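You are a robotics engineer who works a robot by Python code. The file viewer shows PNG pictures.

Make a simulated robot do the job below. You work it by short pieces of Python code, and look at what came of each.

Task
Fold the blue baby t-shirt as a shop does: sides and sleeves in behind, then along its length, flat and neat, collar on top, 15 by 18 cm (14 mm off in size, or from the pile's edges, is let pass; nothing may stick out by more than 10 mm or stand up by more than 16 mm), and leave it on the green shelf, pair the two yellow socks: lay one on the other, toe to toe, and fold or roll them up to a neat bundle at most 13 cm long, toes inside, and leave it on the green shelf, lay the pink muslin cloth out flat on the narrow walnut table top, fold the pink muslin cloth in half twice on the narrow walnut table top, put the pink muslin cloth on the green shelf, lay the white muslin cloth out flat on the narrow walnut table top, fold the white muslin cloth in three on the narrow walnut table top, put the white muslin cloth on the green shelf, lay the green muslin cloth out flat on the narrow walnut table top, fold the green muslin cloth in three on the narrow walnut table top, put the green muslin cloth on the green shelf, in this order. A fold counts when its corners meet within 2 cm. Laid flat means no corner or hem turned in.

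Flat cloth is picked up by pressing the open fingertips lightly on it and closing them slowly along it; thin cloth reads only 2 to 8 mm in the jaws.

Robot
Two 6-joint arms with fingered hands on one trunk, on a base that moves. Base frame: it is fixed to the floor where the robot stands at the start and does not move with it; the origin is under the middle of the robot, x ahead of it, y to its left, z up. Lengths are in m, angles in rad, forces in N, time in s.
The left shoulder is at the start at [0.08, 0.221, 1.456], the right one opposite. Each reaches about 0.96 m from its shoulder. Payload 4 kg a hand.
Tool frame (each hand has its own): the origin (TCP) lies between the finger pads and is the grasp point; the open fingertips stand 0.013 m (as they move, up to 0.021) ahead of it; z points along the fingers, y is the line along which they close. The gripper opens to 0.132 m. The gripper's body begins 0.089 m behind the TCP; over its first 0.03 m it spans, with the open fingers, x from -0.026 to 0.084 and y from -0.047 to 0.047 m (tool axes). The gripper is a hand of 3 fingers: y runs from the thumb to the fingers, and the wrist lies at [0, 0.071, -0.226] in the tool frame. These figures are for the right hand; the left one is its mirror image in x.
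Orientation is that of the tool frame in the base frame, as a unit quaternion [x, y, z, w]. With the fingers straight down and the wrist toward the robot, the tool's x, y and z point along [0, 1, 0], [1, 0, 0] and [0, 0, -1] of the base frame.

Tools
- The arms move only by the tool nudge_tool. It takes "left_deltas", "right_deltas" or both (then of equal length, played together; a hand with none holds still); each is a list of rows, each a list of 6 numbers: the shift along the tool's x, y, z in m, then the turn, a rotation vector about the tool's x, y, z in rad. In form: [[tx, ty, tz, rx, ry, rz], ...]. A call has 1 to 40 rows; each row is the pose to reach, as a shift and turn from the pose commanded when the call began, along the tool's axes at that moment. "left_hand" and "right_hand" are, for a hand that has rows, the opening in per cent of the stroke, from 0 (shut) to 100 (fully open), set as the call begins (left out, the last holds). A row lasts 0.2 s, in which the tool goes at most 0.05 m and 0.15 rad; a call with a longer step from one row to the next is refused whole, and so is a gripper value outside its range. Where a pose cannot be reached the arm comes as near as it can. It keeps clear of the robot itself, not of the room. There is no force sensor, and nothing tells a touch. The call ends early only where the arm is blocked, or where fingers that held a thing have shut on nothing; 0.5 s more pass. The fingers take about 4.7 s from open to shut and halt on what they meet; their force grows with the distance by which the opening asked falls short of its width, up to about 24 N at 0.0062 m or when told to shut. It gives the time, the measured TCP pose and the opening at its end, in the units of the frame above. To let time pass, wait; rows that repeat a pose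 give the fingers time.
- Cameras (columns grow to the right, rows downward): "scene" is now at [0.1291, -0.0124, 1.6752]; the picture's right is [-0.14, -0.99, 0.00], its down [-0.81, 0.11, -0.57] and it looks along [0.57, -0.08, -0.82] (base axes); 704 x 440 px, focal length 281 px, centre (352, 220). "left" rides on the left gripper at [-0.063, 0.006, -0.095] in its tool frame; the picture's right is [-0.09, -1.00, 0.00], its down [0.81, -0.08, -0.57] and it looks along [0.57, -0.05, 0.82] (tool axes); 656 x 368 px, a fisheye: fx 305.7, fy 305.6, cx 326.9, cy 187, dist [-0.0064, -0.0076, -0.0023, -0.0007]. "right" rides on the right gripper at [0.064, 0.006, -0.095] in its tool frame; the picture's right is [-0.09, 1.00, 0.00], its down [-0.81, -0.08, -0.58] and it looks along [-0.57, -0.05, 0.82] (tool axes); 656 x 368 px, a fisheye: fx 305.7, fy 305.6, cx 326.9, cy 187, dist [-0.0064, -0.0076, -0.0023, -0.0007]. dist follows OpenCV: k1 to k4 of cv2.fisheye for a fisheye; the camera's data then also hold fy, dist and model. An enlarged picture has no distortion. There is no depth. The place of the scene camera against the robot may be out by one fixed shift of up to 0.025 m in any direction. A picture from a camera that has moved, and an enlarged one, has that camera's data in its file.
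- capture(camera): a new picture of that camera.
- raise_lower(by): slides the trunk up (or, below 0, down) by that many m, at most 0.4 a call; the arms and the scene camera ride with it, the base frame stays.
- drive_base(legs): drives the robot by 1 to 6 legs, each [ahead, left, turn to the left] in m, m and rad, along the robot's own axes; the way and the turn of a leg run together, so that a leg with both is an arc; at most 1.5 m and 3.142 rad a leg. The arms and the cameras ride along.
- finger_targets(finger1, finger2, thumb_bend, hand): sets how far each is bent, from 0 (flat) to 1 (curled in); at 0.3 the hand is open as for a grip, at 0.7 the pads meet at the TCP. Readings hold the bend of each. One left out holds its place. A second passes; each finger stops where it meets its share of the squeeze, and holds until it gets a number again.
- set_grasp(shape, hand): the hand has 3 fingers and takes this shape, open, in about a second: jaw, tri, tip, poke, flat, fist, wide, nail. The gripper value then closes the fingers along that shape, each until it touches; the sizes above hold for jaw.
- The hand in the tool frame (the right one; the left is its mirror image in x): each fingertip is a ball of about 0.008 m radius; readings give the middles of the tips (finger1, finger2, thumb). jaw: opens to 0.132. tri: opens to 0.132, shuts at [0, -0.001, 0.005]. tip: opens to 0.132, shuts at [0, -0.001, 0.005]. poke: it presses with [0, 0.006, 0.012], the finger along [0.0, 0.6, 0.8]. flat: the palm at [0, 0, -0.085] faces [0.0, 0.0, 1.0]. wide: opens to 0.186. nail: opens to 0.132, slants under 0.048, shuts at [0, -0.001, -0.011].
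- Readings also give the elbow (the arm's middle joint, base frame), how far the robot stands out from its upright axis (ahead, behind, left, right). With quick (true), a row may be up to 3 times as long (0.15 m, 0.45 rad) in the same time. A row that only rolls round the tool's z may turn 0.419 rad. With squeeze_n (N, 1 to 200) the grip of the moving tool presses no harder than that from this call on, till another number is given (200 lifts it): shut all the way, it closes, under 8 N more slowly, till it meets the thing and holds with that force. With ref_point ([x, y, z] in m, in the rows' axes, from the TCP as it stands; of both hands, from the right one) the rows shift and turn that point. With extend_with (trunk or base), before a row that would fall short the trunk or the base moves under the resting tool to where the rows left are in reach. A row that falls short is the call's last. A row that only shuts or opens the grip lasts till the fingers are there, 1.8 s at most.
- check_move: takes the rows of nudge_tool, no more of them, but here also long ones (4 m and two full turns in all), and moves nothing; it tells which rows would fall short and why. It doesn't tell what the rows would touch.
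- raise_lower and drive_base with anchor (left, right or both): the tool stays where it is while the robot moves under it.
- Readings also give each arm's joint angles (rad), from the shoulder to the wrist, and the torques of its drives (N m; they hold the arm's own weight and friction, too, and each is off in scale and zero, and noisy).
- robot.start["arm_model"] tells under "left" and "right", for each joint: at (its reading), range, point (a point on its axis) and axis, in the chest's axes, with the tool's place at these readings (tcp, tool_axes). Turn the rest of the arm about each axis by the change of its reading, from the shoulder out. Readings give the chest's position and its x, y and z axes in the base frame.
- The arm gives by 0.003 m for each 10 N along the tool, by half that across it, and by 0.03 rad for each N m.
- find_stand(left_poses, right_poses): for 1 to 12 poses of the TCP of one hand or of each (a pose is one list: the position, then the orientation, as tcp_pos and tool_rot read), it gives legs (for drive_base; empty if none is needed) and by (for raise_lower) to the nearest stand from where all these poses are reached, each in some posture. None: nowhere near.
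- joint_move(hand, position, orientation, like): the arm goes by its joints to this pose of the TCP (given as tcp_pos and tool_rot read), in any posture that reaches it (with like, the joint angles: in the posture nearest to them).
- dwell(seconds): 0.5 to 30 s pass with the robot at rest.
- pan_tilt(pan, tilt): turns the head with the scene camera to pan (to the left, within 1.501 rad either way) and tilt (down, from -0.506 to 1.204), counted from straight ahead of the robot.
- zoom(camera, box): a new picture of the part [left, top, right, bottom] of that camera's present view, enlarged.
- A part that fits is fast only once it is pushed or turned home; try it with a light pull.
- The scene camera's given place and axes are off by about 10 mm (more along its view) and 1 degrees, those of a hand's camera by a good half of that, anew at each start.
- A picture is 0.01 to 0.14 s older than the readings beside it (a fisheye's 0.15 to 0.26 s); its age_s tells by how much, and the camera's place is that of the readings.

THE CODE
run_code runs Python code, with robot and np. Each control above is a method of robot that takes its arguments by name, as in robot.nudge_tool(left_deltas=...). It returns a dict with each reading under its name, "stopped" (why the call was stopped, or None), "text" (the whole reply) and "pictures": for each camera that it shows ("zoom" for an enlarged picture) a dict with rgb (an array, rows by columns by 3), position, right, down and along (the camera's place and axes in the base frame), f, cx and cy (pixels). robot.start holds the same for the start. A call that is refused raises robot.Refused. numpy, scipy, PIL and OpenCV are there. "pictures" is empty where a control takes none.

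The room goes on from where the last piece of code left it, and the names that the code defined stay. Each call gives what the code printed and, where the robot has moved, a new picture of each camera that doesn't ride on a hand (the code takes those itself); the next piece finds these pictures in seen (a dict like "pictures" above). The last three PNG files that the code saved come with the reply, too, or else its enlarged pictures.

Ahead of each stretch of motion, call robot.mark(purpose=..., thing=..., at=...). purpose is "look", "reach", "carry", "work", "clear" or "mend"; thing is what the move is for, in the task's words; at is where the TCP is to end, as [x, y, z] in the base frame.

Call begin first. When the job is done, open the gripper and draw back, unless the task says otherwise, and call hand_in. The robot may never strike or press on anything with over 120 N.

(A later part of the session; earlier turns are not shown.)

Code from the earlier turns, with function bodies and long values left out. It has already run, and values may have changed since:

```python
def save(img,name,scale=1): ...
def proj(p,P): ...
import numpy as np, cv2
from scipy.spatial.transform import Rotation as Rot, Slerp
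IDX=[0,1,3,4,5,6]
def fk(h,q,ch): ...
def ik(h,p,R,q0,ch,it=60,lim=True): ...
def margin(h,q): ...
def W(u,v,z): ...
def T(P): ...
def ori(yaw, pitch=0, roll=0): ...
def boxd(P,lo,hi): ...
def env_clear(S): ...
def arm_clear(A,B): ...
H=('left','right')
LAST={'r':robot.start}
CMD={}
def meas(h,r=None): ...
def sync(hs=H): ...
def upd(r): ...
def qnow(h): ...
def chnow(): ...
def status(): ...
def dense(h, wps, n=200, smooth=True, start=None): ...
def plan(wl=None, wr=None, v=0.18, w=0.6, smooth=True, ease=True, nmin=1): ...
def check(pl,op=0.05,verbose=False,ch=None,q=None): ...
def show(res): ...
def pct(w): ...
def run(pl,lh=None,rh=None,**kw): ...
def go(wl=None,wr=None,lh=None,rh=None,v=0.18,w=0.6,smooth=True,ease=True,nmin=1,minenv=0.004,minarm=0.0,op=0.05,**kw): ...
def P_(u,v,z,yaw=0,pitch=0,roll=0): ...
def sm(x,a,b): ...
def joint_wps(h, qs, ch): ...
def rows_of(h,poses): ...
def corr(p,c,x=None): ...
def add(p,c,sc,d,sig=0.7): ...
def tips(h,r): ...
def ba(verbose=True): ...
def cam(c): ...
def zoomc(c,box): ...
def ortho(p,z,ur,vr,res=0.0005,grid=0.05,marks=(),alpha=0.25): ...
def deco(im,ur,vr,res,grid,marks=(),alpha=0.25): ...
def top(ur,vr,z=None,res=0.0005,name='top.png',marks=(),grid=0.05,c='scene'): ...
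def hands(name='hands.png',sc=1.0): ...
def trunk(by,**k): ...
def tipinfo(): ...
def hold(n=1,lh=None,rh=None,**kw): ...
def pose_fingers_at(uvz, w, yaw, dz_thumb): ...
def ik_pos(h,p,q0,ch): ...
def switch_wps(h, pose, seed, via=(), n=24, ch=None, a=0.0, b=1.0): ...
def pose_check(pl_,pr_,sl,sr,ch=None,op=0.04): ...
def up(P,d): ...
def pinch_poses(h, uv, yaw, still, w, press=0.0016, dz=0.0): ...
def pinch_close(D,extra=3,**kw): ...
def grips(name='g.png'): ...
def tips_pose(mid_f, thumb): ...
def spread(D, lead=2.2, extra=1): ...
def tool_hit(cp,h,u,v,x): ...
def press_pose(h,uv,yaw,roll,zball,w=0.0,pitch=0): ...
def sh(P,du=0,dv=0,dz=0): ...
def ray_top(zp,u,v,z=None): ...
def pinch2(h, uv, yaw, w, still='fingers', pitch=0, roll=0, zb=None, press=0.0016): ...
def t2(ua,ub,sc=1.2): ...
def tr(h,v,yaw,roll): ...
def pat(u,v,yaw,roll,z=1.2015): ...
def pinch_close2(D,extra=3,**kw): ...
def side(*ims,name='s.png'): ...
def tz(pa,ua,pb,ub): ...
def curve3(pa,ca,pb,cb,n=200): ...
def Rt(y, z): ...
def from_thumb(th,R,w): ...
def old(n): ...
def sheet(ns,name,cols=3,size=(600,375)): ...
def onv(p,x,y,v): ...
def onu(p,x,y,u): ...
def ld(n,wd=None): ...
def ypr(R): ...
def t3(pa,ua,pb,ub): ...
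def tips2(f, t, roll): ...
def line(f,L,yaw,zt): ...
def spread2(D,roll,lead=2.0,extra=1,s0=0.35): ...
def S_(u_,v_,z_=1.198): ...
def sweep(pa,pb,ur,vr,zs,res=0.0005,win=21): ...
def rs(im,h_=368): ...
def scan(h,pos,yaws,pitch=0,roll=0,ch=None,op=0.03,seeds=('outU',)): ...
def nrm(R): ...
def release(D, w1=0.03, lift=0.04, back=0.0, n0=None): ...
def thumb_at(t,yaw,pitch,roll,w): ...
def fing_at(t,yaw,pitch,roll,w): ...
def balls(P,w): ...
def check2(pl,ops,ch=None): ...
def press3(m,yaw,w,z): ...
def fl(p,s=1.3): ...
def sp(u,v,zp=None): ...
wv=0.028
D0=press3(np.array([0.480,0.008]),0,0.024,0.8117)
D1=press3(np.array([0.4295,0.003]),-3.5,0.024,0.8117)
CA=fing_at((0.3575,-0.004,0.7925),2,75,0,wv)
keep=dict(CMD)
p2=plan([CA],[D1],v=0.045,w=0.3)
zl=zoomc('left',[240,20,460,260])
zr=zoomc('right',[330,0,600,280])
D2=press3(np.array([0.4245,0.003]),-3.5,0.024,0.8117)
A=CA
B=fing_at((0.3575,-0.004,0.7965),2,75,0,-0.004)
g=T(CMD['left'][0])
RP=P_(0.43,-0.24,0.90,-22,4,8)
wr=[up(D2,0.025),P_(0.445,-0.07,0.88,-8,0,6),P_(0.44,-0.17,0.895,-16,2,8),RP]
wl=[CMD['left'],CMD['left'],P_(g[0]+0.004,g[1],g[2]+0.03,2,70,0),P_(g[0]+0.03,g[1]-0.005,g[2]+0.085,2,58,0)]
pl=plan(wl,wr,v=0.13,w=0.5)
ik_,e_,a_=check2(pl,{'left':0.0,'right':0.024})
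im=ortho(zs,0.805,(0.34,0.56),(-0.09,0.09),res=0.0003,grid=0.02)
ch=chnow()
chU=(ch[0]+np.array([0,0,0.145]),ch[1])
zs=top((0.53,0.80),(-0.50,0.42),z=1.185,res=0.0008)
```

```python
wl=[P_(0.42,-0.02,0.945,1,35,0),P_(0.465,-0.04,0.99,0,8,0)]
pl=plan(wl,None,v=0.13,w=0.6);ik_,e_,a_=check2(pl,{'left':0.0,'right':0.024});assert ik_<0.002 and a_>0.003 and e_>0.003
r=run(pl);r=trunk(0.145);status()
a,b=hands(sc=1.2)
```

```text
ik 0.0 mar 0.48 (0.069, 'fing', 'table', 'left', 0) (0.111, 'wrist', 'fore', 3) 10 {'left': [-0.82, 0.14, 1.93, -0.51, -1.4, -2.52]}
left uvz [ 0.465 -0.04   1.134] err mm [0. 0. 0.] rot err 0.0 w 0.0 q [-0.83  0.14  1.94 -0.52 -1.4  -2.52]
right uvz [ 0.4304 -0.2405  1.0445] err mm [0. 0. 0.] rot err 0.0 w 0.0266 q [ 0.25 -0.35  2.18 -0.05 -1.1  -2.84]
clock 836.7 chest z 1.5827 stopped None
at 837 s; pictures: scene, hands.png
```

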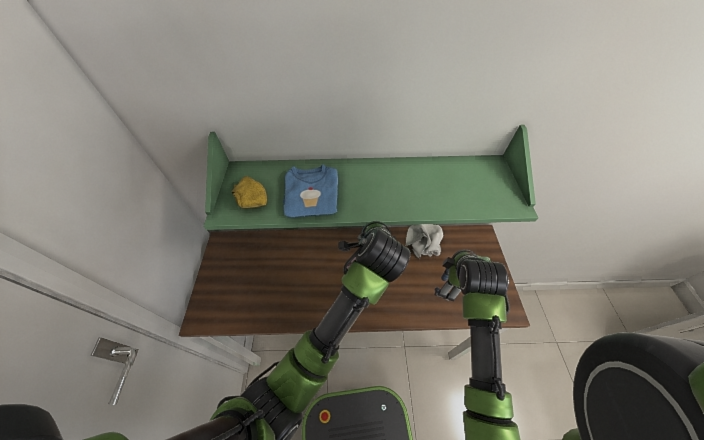

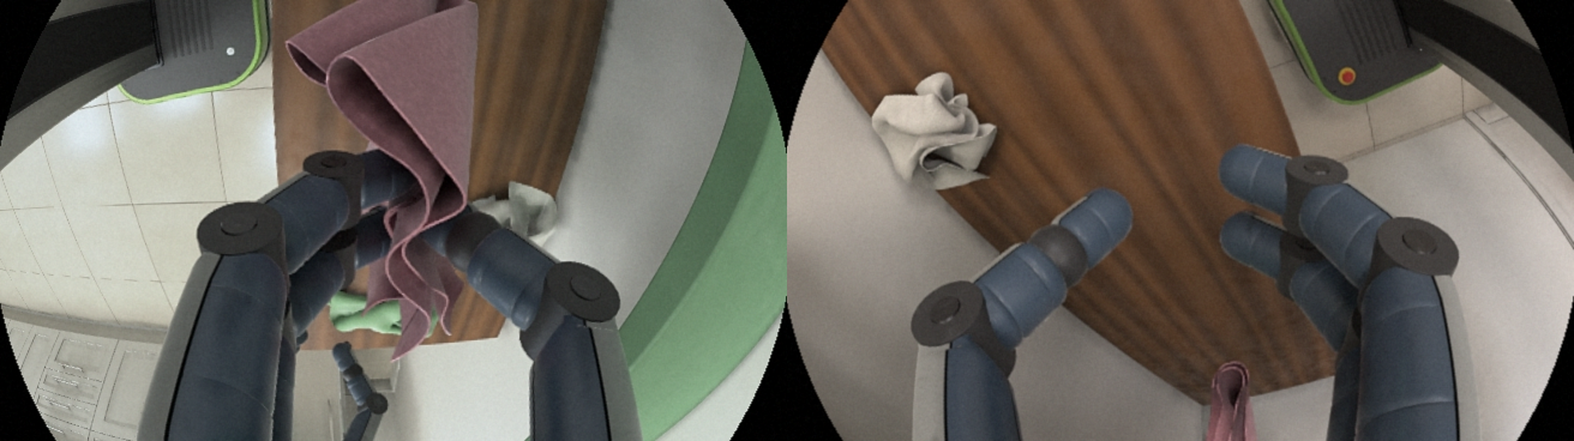

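```python
vv=-0.053
GE=P_(0.590,vv,1.2135,0,62,0)
wl=[P_(0.475,-0.046,1.25,0,8,0),P_(0.52,vv,1.335,0,10,0),P_(0.63,vv,1.345,0,12,0),P_(0.728,vv,1.328,0,16,0),P_(0.712,vv,1.298,0,20,0),P_(0.66,vv,1.272,0,38,0),P_(0.615,vv,1.238,0,55,0),GE]
robot.mark(purpose='carry',thing='pink muslin cloth',at=GE[0].tolist())
keep=CMD['left'];pl=plan(wl[:4],None,v=0.18,w=0.5);CMD['left']=wl[3];p2=plan(wl[4:],None,v=0.08,w=0.45);CMD['left']=keep
pl['left']+=p2['left']
ik_,e_,a_=check2(pl,{'left':0.0,'right':0.024});assert ik_<0.002 and a_>0.003 and e_>0.003
r=run(pl);status();tipinfo()
zl=zoomc('left',[220,0,520,300]);save(zl['rgb'],'zl.png',1.2)
zs=top((0.53,0.78),(-0.16,0.08),z=1.186,res=0.0003,grid=0.02)
```

```text
ik 0.0 mar 0.22 (0.003, 'fing', 'shelf', 'left', 27) (0.092, 'wrist', 'wrist', 25) 28 {'left': [-0.85, 0.09, 1.72, -1.62, -0.73, -1.7]}
Traceback (most recent call last):
  File "code369", line 7, in <module>
    ik_,e_,a_=check2(pl,{'left':0.0,'right':0.024});assert ik_<0.002 and a_>0.003 and e_>0.003
                                                           ^^^^^^^^^^^^^^^^^^^^^^^^^^^^^^^^^^^
AssertionError
at 837 s; pictures: none, as the robot has not moved
```

```python
GE=P_(0.590,vv,1.215,0,62,0);wl[-1]=GE
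keep=CMD['left'];pl=plan(wl[:4],None,v=0.18,w=0.5);CMD['left']=wl[3];p2=plan(wl[4:],None,v=0.08,w=0.45);CMD['left']=keep
pl['left']+=p2['left']
ik_,e_,a_=check2(pl,{'left':0.0,'right':0.024});assert ik_<0.002 and a_>0.003 and e_>0.003
r=run(pl);status();tipinfo()
zl=zoomc('left',[220,0,520,300]);save(zl['rgb'],'zl.png',1.2)
zs=top((0.53,0.78),(-0.16,0.08),z=1.186,res=0.0003,grid=0.02)
```

```text
ik 0.0 mar 0.22 (0.004, 'fing', 'shelf', 'left', 27) (0.092, 'wrist', 'wrist', 25) 28 {'left': [-0.85, 0.09, 1.72, -1.61, -0.73, -1.7]}
left uvz [ 0.5899 -0.0535  1.2159] err mm [-0.1 -0.5  0.9] rot err 0.006 w 0.0 q [-0.86  0.09  1.73 -1.61 -0.73 -1.71]
right uvz [ 0.4304 -0.2405  1.0452] err mm [0.  0.  0.7] rot err 0.003 w 0.0266 q [ 0.25 -0.35  2.18 -0.05 -1.1  -2.84]
clock 845.8 chest z 1.5827 stopped None
left tips uvz [[0.5931, -0.0412, 1.2102], [0.5926, -0.0654, 1.2094], [0.5979, -0.0538, 1.222]] bend [0.71, 0.71, 0.7] tq [0.6, 11.14, -0.33, 9.08, -0.77, 0.27, -0.11]
right tips uvz [[0.4064, -0.2427, 1.0379], [0.4157, -0.2212, 1.0417], [0.4523, -0.2477, 1.0417]] bend [0.62, 0.62, 0.62] tq [-0.98, 3.24, -0.49, 9.24, -0.09, 0.53, -0.14]
at 846 s; pictures: scene, zl.png, top.png
```

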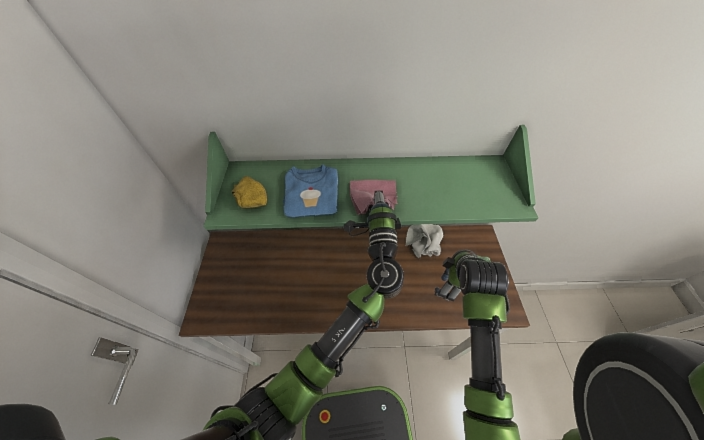

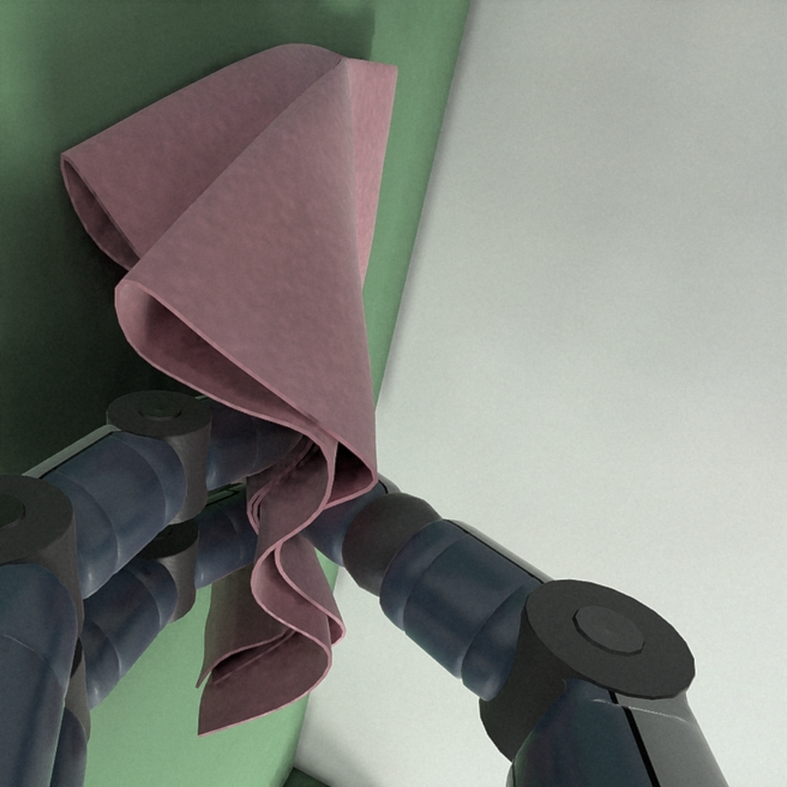

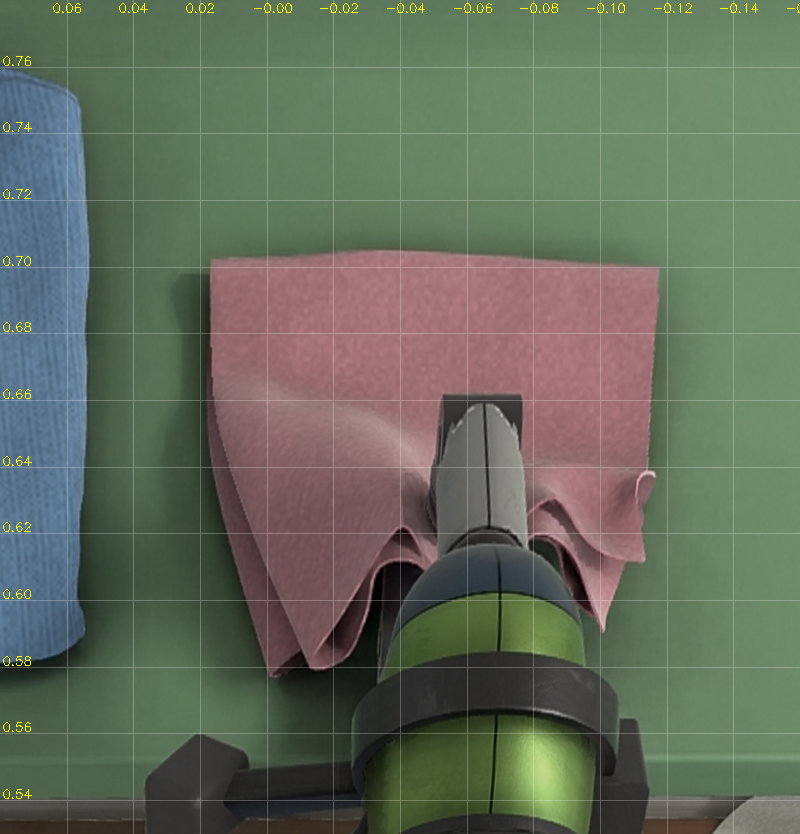

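```python
robot.mark(purpose='clear',thing='pink muslin cloth',at=W(0.52,-0.07,1.22).tolist())
wv=0.024
Fe=fing_at((0.593,vv,1.2085),0,58,0,wv)
pl={'left':[(GE[0]+(Fe[0]-GE[0])*s,Slerp([0,1],Rot.from_matrix([GE[1],Fe[1]]))(s).as_matrix()) for s in(0.3,0.55,0.8,1,1,1)]}
check2({'left':pl['left'][-1:]},{'left':wv,'right':0.024})
r=run(pl,wv,None);status();tipinfo()
zl=zoomc('left',[220,0,520,300]);save(zl['rgb'],'zl.png',1.2)
zs=top((0.53,0.78),(-0.16,0.08),z=1.186,res=0.0003,grid=0.02)
```

```text
ik 0.0 mar 0.8 (0.009, 'fing', 'shelf', 'left', 0) (0.092, 'wrist', 'wrist', 0) 1 {'left': [-0.83, 0.13, 1.76, -1.41, -0.73, -1.9]}
left uvz [ 0.5991 -0.0527  1.2299] err mm [-0.5  0.3  1.4] rot err 0.002 w 0.025 q [-0.84  0.12  1.78 -1.41 -0.73 -1.91]
right uvz [ 0.4303 -0.2405  1.0452] err mm [-0.1 -0.   0.7] rot err 0.003 w 0.0266 q [ 0.25 -0.35  2.18 -0.05 -1.1  -2.84]
clock 848.5 chest z 1.5827 stopped None
left tips uvz [[0.5934, -0.0411, 1.21], [0.5931, -0.0649, 1.21], [0.6136, -0.053, 1.2451]] bend [0.63, 0.63, 0.63] tq [1.21, 11.56, -0.24, 9.58, -0.65, 0.45, -0.13]
right tips uvz [[0.4063, -0.2427, 1.0379], [0.4156, -0.2212, 1.0417], [0.4522, -0.2477, 1.0417]] bend [0.62, 0.62, 0.62] tq [-0.95, 3.61, -0.21, 8.89, -0.05, 0.47, -0.11]
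at 849 s; pictures: scene, zl.png, top.png
```

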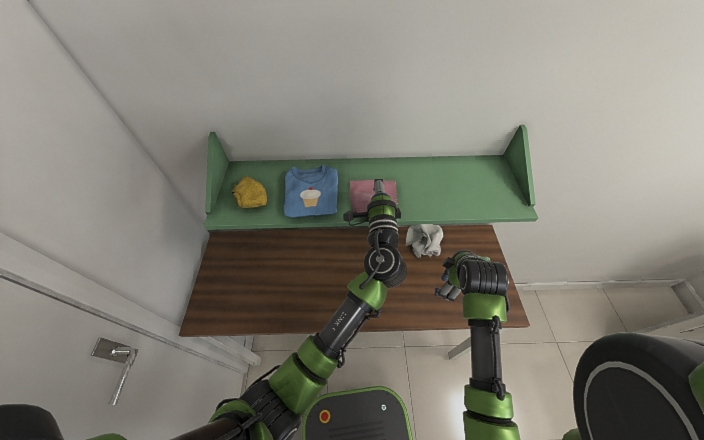

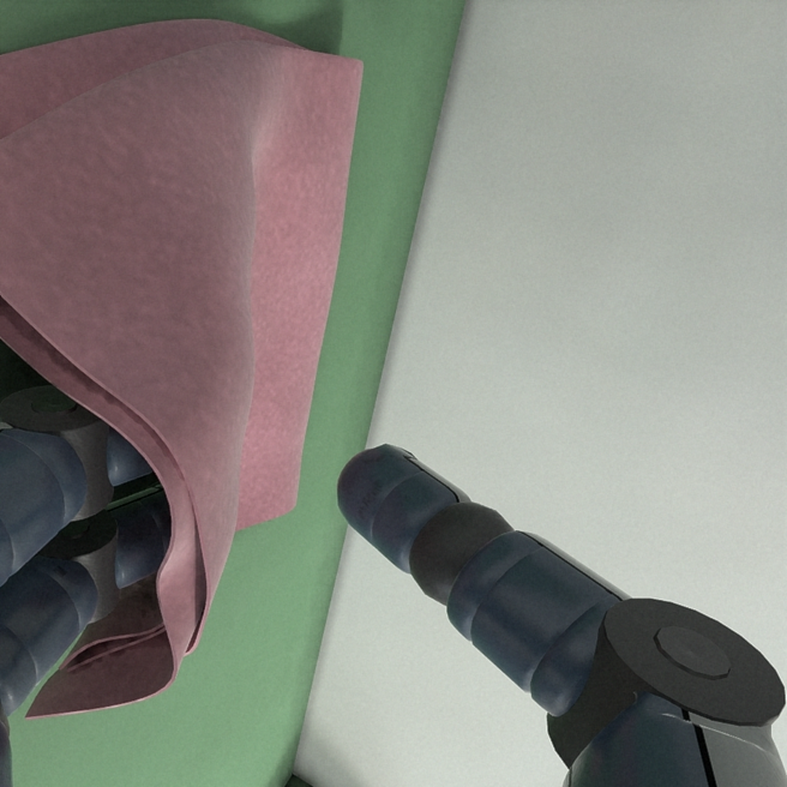

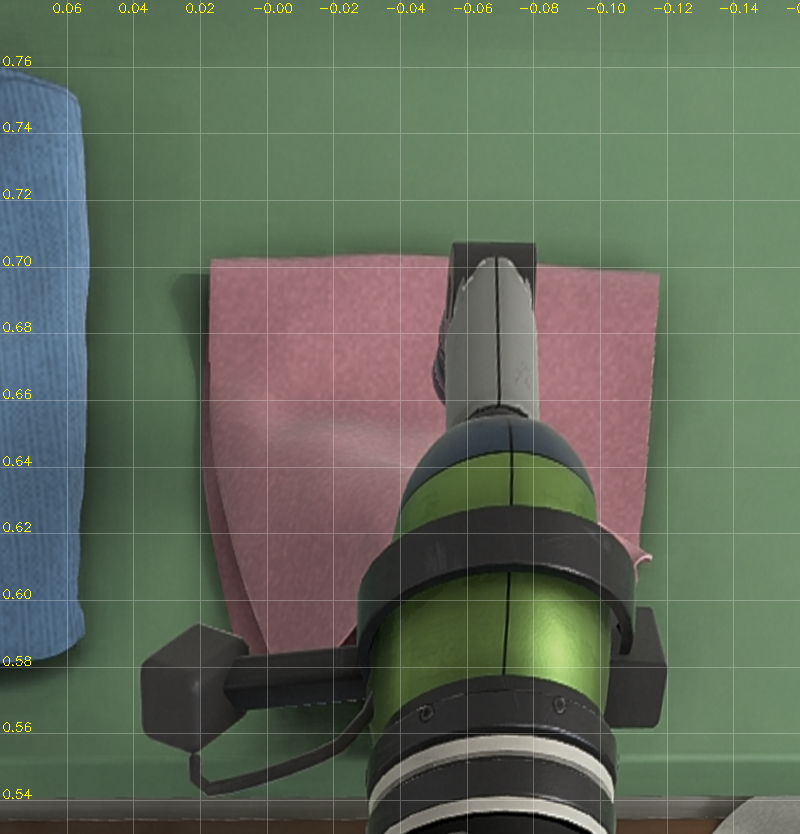

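```python
wl=[fing_at((0.594,vv-0.008,1.1995),0,47,0,wv),fing_at((0.590,vv-0.030,1.1972),0,42,0,wv),fing_at((0.577,vv-0.039,1.1972),0,42,0,wv),fing_at((0.548,vv-0.040,1.199),0,42,0,wv),fing_at((0.515,vv-0.02,1.225),1,34,0,wv)]
pl=plan(wl,None,v=0.045,w=0.35);ik_,e_,a_=check2(pl,{'left':wv,'right':0.024});assert ik_<0.002 and a_>0.005 and e_>0.003
r=run(pl);status()
zl=zoomc('left',[220,0,520,300]);save(zl['rgb'],'zl.png',1.2)
zs=top((0.52,0.76),(-0.16,0.08),z=1.186,res=0.0003,grid=0.02)
```

```text
ik 0.0 mar 0.57 (0.005, 'fing', 'shelf', 'left', 2) (0.062, 'wrist', 'wrist', 10) 18 {'left': [-0.91, 0.21, 1.97, -0.86, -1.18, -2.43]}
left uvz [ 0.5286 -0.0726  1.2424] err mm [-0.6  0.1  1.8] rot err 0.003 w 0.0248 q [-0.92  0.21  1.98 -0.86 -1.19 -2.43]
right uvz [ 0.4303 -0.2406  1.0452] err mm [-0.1 -0.1  0.7] rot err 0.003 w 0.0266 q [ 0.25 -0.35  2.18 -0.05 -1.1  -2.84]
clock 852.6 chest z 1.5827 stopped None
at 853 s; pictures: scene, zl.png, top.png
```

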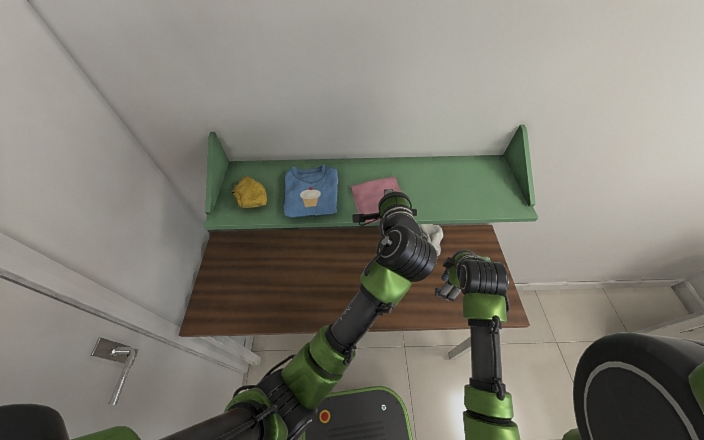

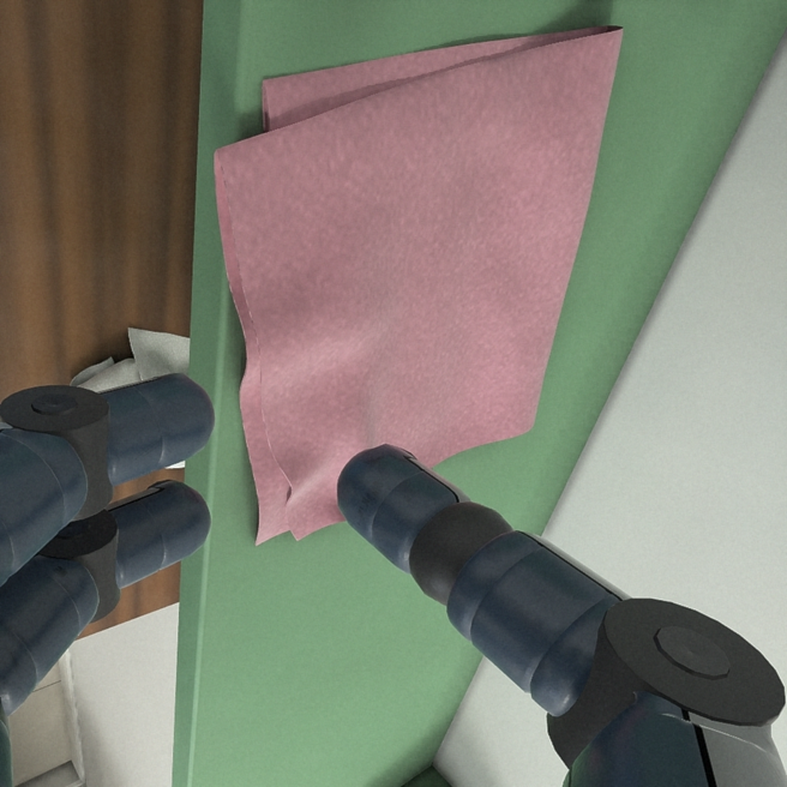

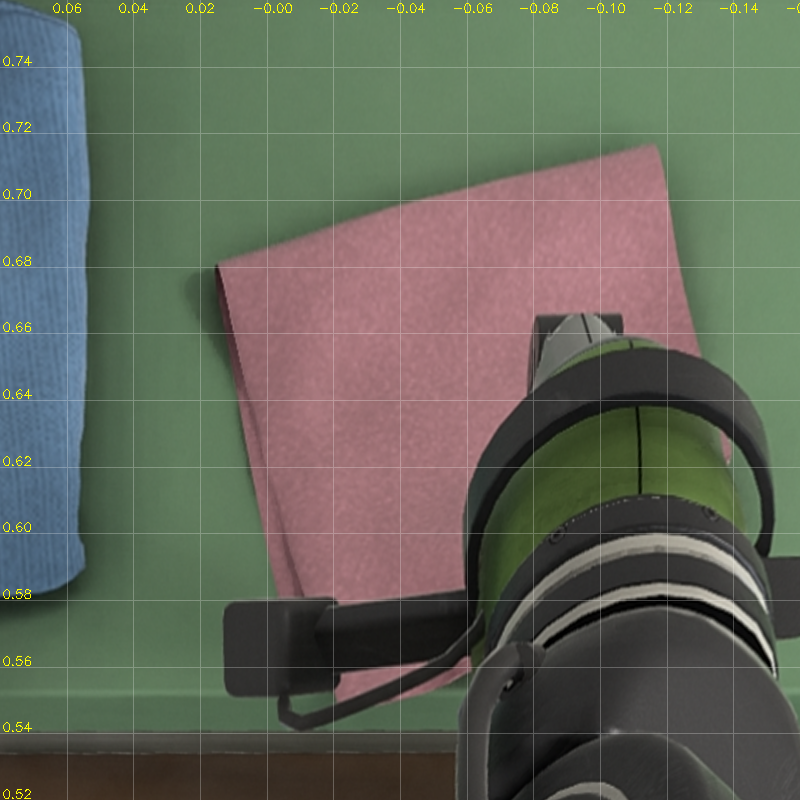

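```python
im=ortho(zl,1.186,(0.52,0.76),(-0.18,0.05),res=0.00028,grid=0.02);save(im,'o.png')
z1=zoomc('left',[290,150,400,230]);save(z1['rgb'],'z1.png',1.3)
```

```text
at 853 s; pictures: o.png, z1.png
```

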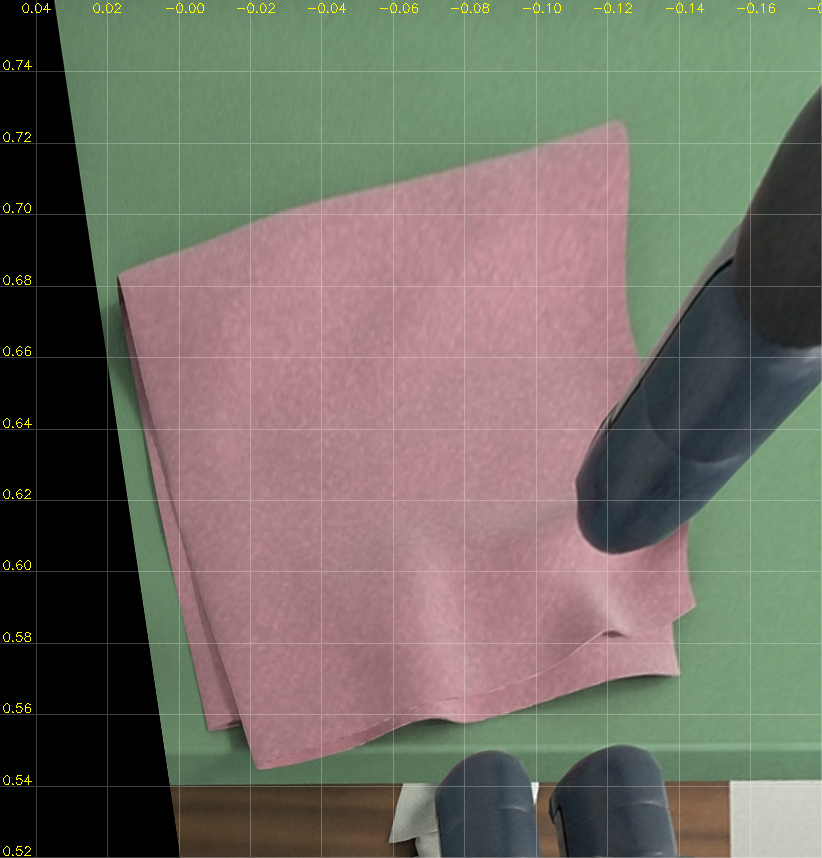

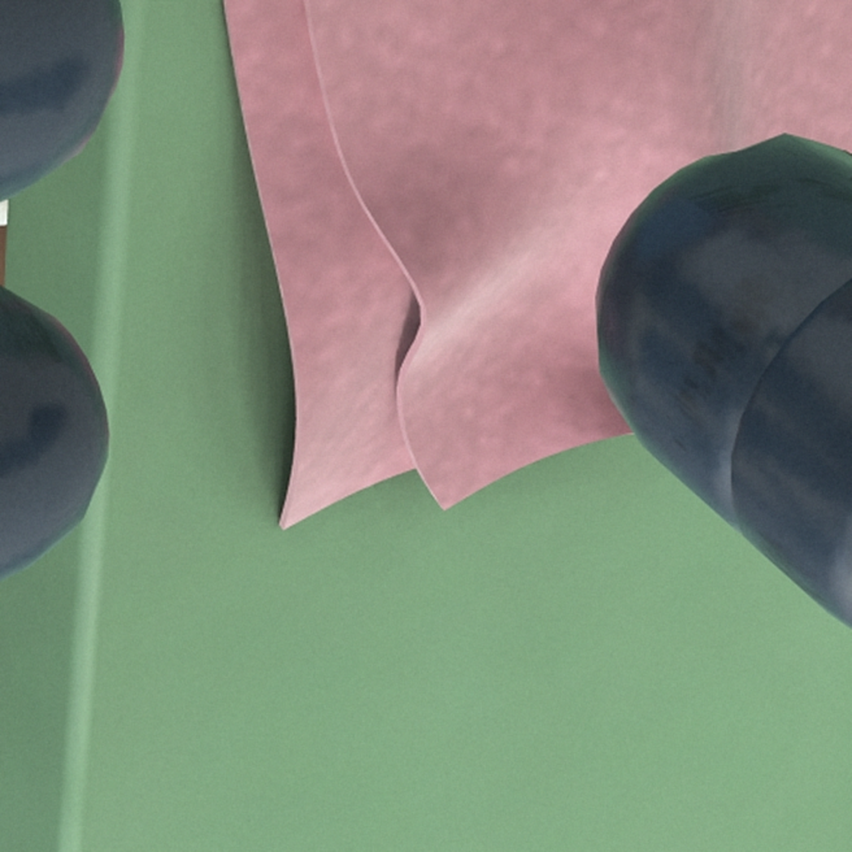

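```python
def press3(m,yaw,w,z):
    d=np.array([np.cos(np.radians(yaw)),np.sin(np.radians(yaw))])*(w/2+0.0085)
    return tips2(np.r_[m-d,z],np.r_[m+d,z],0)[0]
D0=press3(np.array([0.630,-0.066]),14,0.025,1.1927);D1=press3(np.array([0.652,-0.047]),2,0.025,1.1927)
robot.mark(purpose='carry',thing='pink muslin cloth',at=D1[0].tolist())
pl=plan([P_(0.585,-0.068,1.243,8,14,0),up(D0,0.018),D0],None,v=0.1,w=0.5);keep=CMD['left'];CMD['left']=D0
p2=plan([D1],None,v=0.035,w=0.25);CMD['left']=D1;p3=plan([up(D1,0.02),P_(0.60,-0.06,1.262,4,10,0),P_(0.555,-0.085,1.265,3,18,0)],None,v=0.12);CMD['left']=keep
pl['left']+=p2['left']+[D1]+p3['left']
ik_,e_,a_=check2(pl,{'left':wv,'right':0.024});assert ik_<0.002 and a_>0.005 and e_>0.003
r=run(pl);status()
zl=zoomc('left',[240,0,540,300]);save(zl['rgb'],'zl.png',1.2)
im=ortho(zl,1.186,(0.54,0.76),(-0.16,0.05),res=0.00028,grid=0.02);save(im,'o.png')
```

```text
ik 0.0 mar 0.32 (0.016, 'fing', 'shelf', 'left', 9) (0.106, 'wrist', 'wrist', 0) 26 {'left': [-0.82, 0.45, 1.83, -0.62, -1.45, -2.57]}
left uvz [ 0.5544 -0.0844  1.2667] err mm [-0.6  0.6  1.7] rot err 0.005 w 0.0248 q [-0.83  0.45  1.85 -0.62 -1.46 -2.58]
right uvz [ 0.4302 -0.2407  1.0452] err mm [-0.2 -0.2  0.7] rot err 0.003 w 0.0266 q [ 0.25 -0.35  2.18 -0.05 -1.1  -2.84]
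clock 858.3 chest z 1.5827 stopped None
at 858 s; pictures: scene, zl.png, o.png
```

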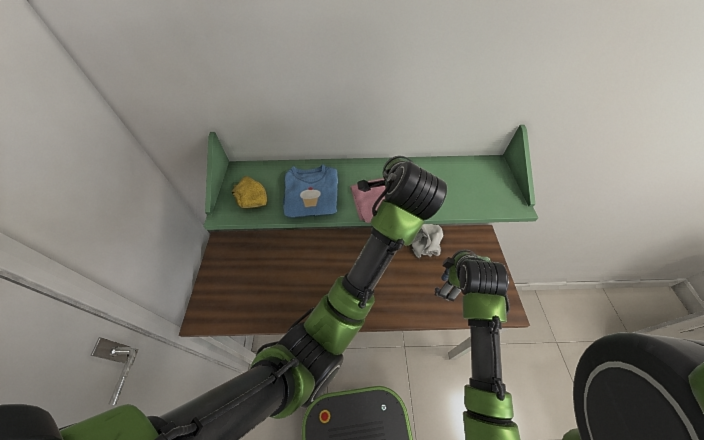

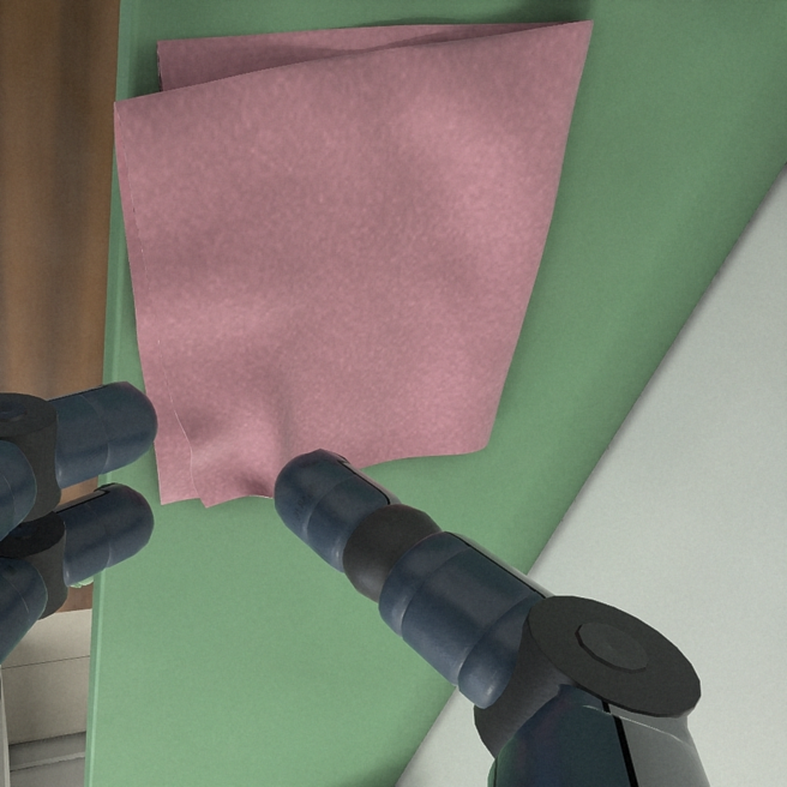

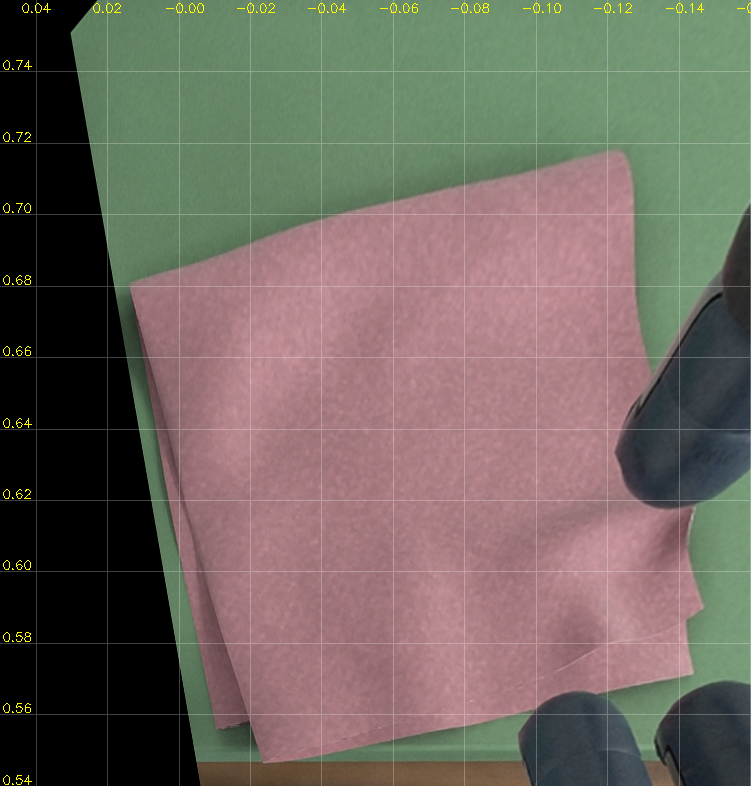

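```python
D0=press3(np.array([0.630,-0.066]),14,0.025,1.1897);D1=press3(np.array([0.652,-0.047]),2,0.025,1.1897)
robot.mark(purpose='mend',thing='pink muslin cloth',at=D1[0].tolist())
pl=plan([P_(0.60,-0.072,1.24,10,7,0),up(D0,0.016),D0],None,v=0.1,w=0.5);ik_,e_,a_=check2(pl,{'left':wv,'right':0.024})
tq0=LAST['r']['left_joint torques']
r=run(pl);status();tipinfo()
r=go([P_(*(T(D0[0])+np.array([0.006,0.005,0])),11,*ypr(D0[1])[1:])],None,v=0.03);tipinfo()
zl=zoomc('left',[200,0,560,330]);im=ortho(zl,1.186,(0.54,0.76),(-0.16,0.05),res=0.0004,grid=0.02);side(zl['rgb'],cv2.resize(im,(626,656)))
```

```text
ik 0.0 mar 0.43 (0.013, 'fing', 'shelf', 'left', 7) (0.144, 'fore', 'wrist', 0) 8 {'left': [-0.65, 0.7, 1.29, -0.46, -1.48, -2.43]}
left uvz [ 0.6292 -0.0661  1.1969] err mm [-0.4 -0.   2.7] rot err 0.004 w 0.0248 q [-0.66  0.69  1.31 -0.46 -1.49 -2.43]
right uvz [ 0.4297 -0.2407  1.0454] err mm [-0.7 -0.2  0.9] rot err 0.003 w 0.0266 q [ 0.25 -0.36  2.18 -0.05 -1.1  -2.84]
clock 860.2 chest z 1.5827 stopped None
left tips uvz [[0.607, -0.0598, 1.1917], [0.6126, -0.0829, 1.192], [0.6491, -0.0614, 1.1922]] bend [0.63, 0.63, 0.63] tq [0.51, 19.93, -0.12, 7.88, -0.38, 0.43, -0.03]
right tips uvz [[0.4058, -0.2429, 1.0381], [0.4151, -0.2214, 1.0419], [0.4517, -0.2478, 1.0419]] bend [0.62, 0.62, 0.62] tq [-0.85, 4.11, 0.1, 8.24, -0.04, 0.52, -0.08]
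left tips uvz [[0.6133, -0.0537, 1.1916], [0.6177, -0.0771, 1.1917], [0.6553, -0.0576, 1.192]] bend [0.63, 0.63, 0.63] tq [1.36, 19.69, -0.23, 8.36, -0.26, 0.48, -0.11]
right tips uvz [[0.4064, -0.2428, 1.0379], [0.4157, -0.2213, 1.0417], [0.4523, -0.2478, 1.0417]] bend [0.62, 0.62, 0.62] tq [-0.31, 3.33, 0.28, 9.05, -0.07, 0.49, -0.18]
at 861 s; pictures: scene, s.png
```

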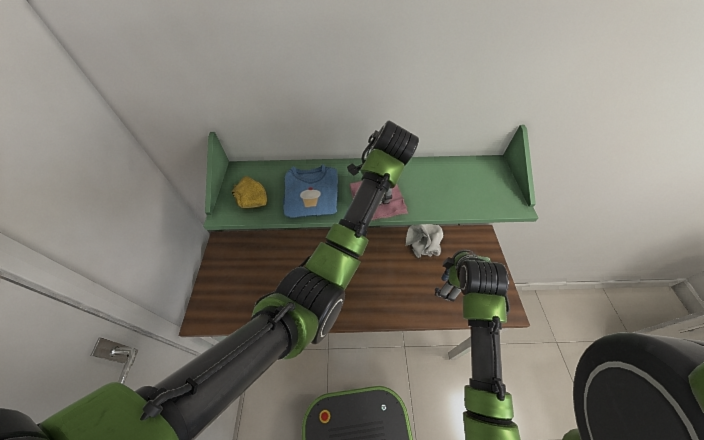

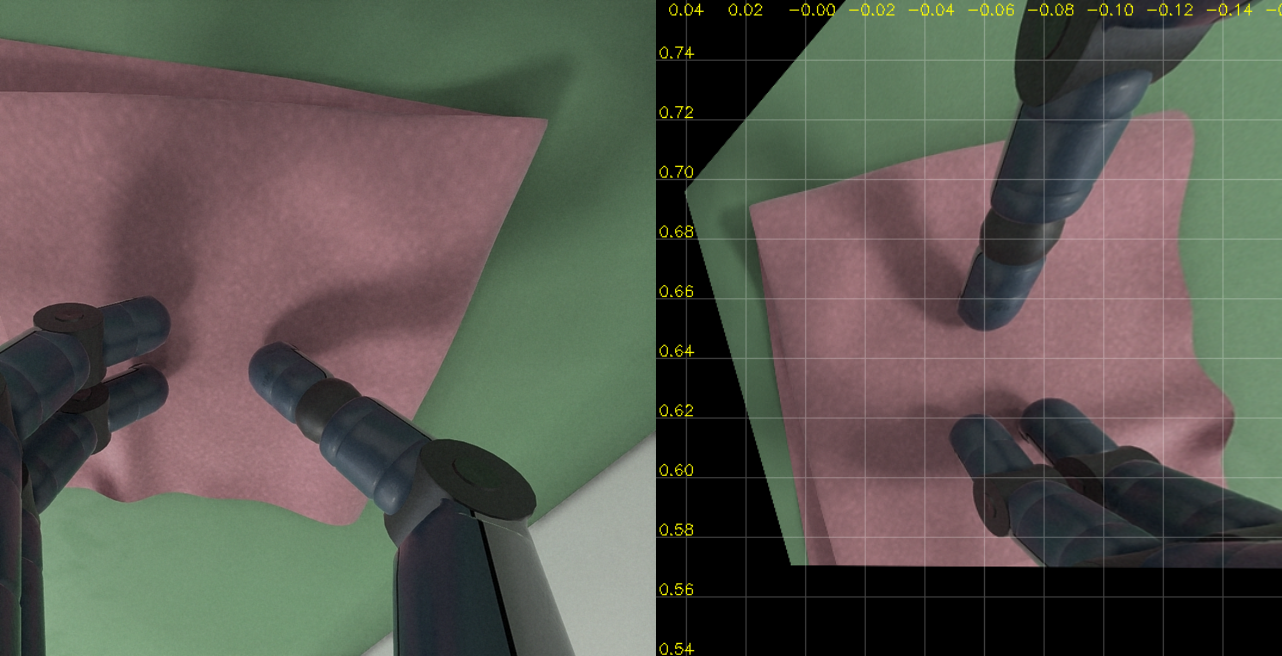

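```python
robot.mark(purpose='carry',thing='pink muslin cloth',at=D1[0].tolist())
pl=plan([D1],None,v=0.035,w=0.25);keep=CMD['left'];CMD['left']=D1
p3=plan([up(D1,0.022),P_(0.57,-0.02,1.255,6,10,0),P_(0.47,0.04,1.24,10,16,0)],None,v=0.15);CMD['left']=keep
pl['left']+=[D1]+p3['left']
ik_,e_,a_=check2(pl,{'left':wv,'right':0.024});assert ik_<0.002 and a_>0.005 and e_>0.003
r=run(pl);status()
zs=top((0.54,0.76),(-0.15,0.07),z=1.185,res=0.00028,grid=0.02)
zl=zoomc('left',[330,110,560,330]);save(zl['rgb'],'zl.png',1.2)
```

```text
ik 0.0 mar 0.31 (0.013, 'fing', 'shelf', 'left', 0) (0.18, 'fore', 'wrist', 0) 17 {'left': [-0.72, 0.13, 2.25, -0.59, -1.56, -2.6]}
left uvz [0.4696 0.0406 1.2414] err mm [-0.4  0.6  1.4] rot err 0.004 w 0.0258 q [-0.72  0.13  2.26 -0.6  -1.56 -2.6 ]
right uvz [ 0.4306 -0.2403  1.0452] err mm [0.2 0.2 0.7] rot err 0.0 w 0.0266 q [ 0.25 -0.35  2.18 -0.05 -1.1  -2.84]
clock 865.3 chest z 1.5827 stopped None
at 865 s; pictures: scene, top.png, zl.png
```

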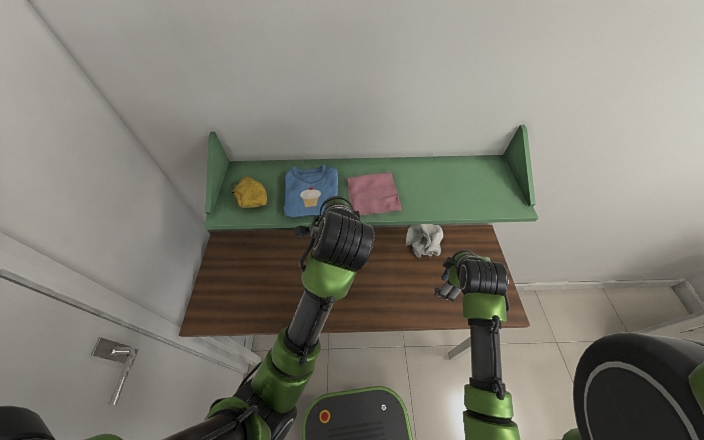

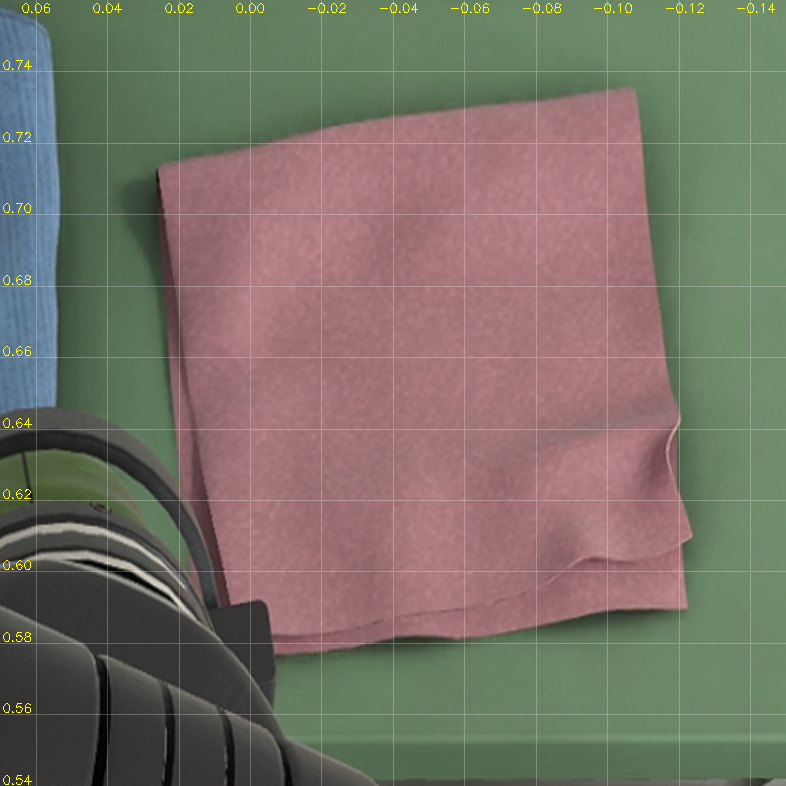

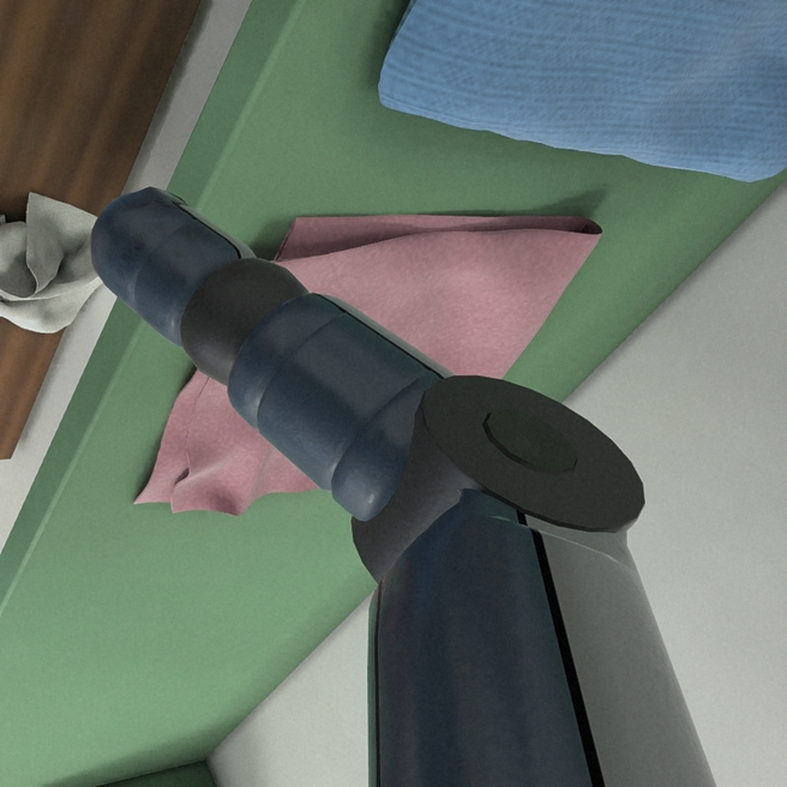

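```python
def sp(u,v,z):return tuple(proj(zs,W(u,v,z)))
A=t3(zl,(173/1.2,512/1.2),zs,sp(0.6098,-0.1236,1.185));B=t3(zl,(134/1.2,503/1.2),zs,sp(0.5897,-0.1223,1.185));print(A,B,np.linalg.norm(A[0]-B[0]))
zr=zoomc('right',[50,40,200,180]);save(zr['rgb'],'zr.png',1.3)
```

```text
(array([ 0.6081, -0.1235,  1.186 ]), 0.8) (array([ 0.5922, -0.1235,  1.1804]), 0.7) 0.016857342613828593
at 865 s; pictures: zr.png
```

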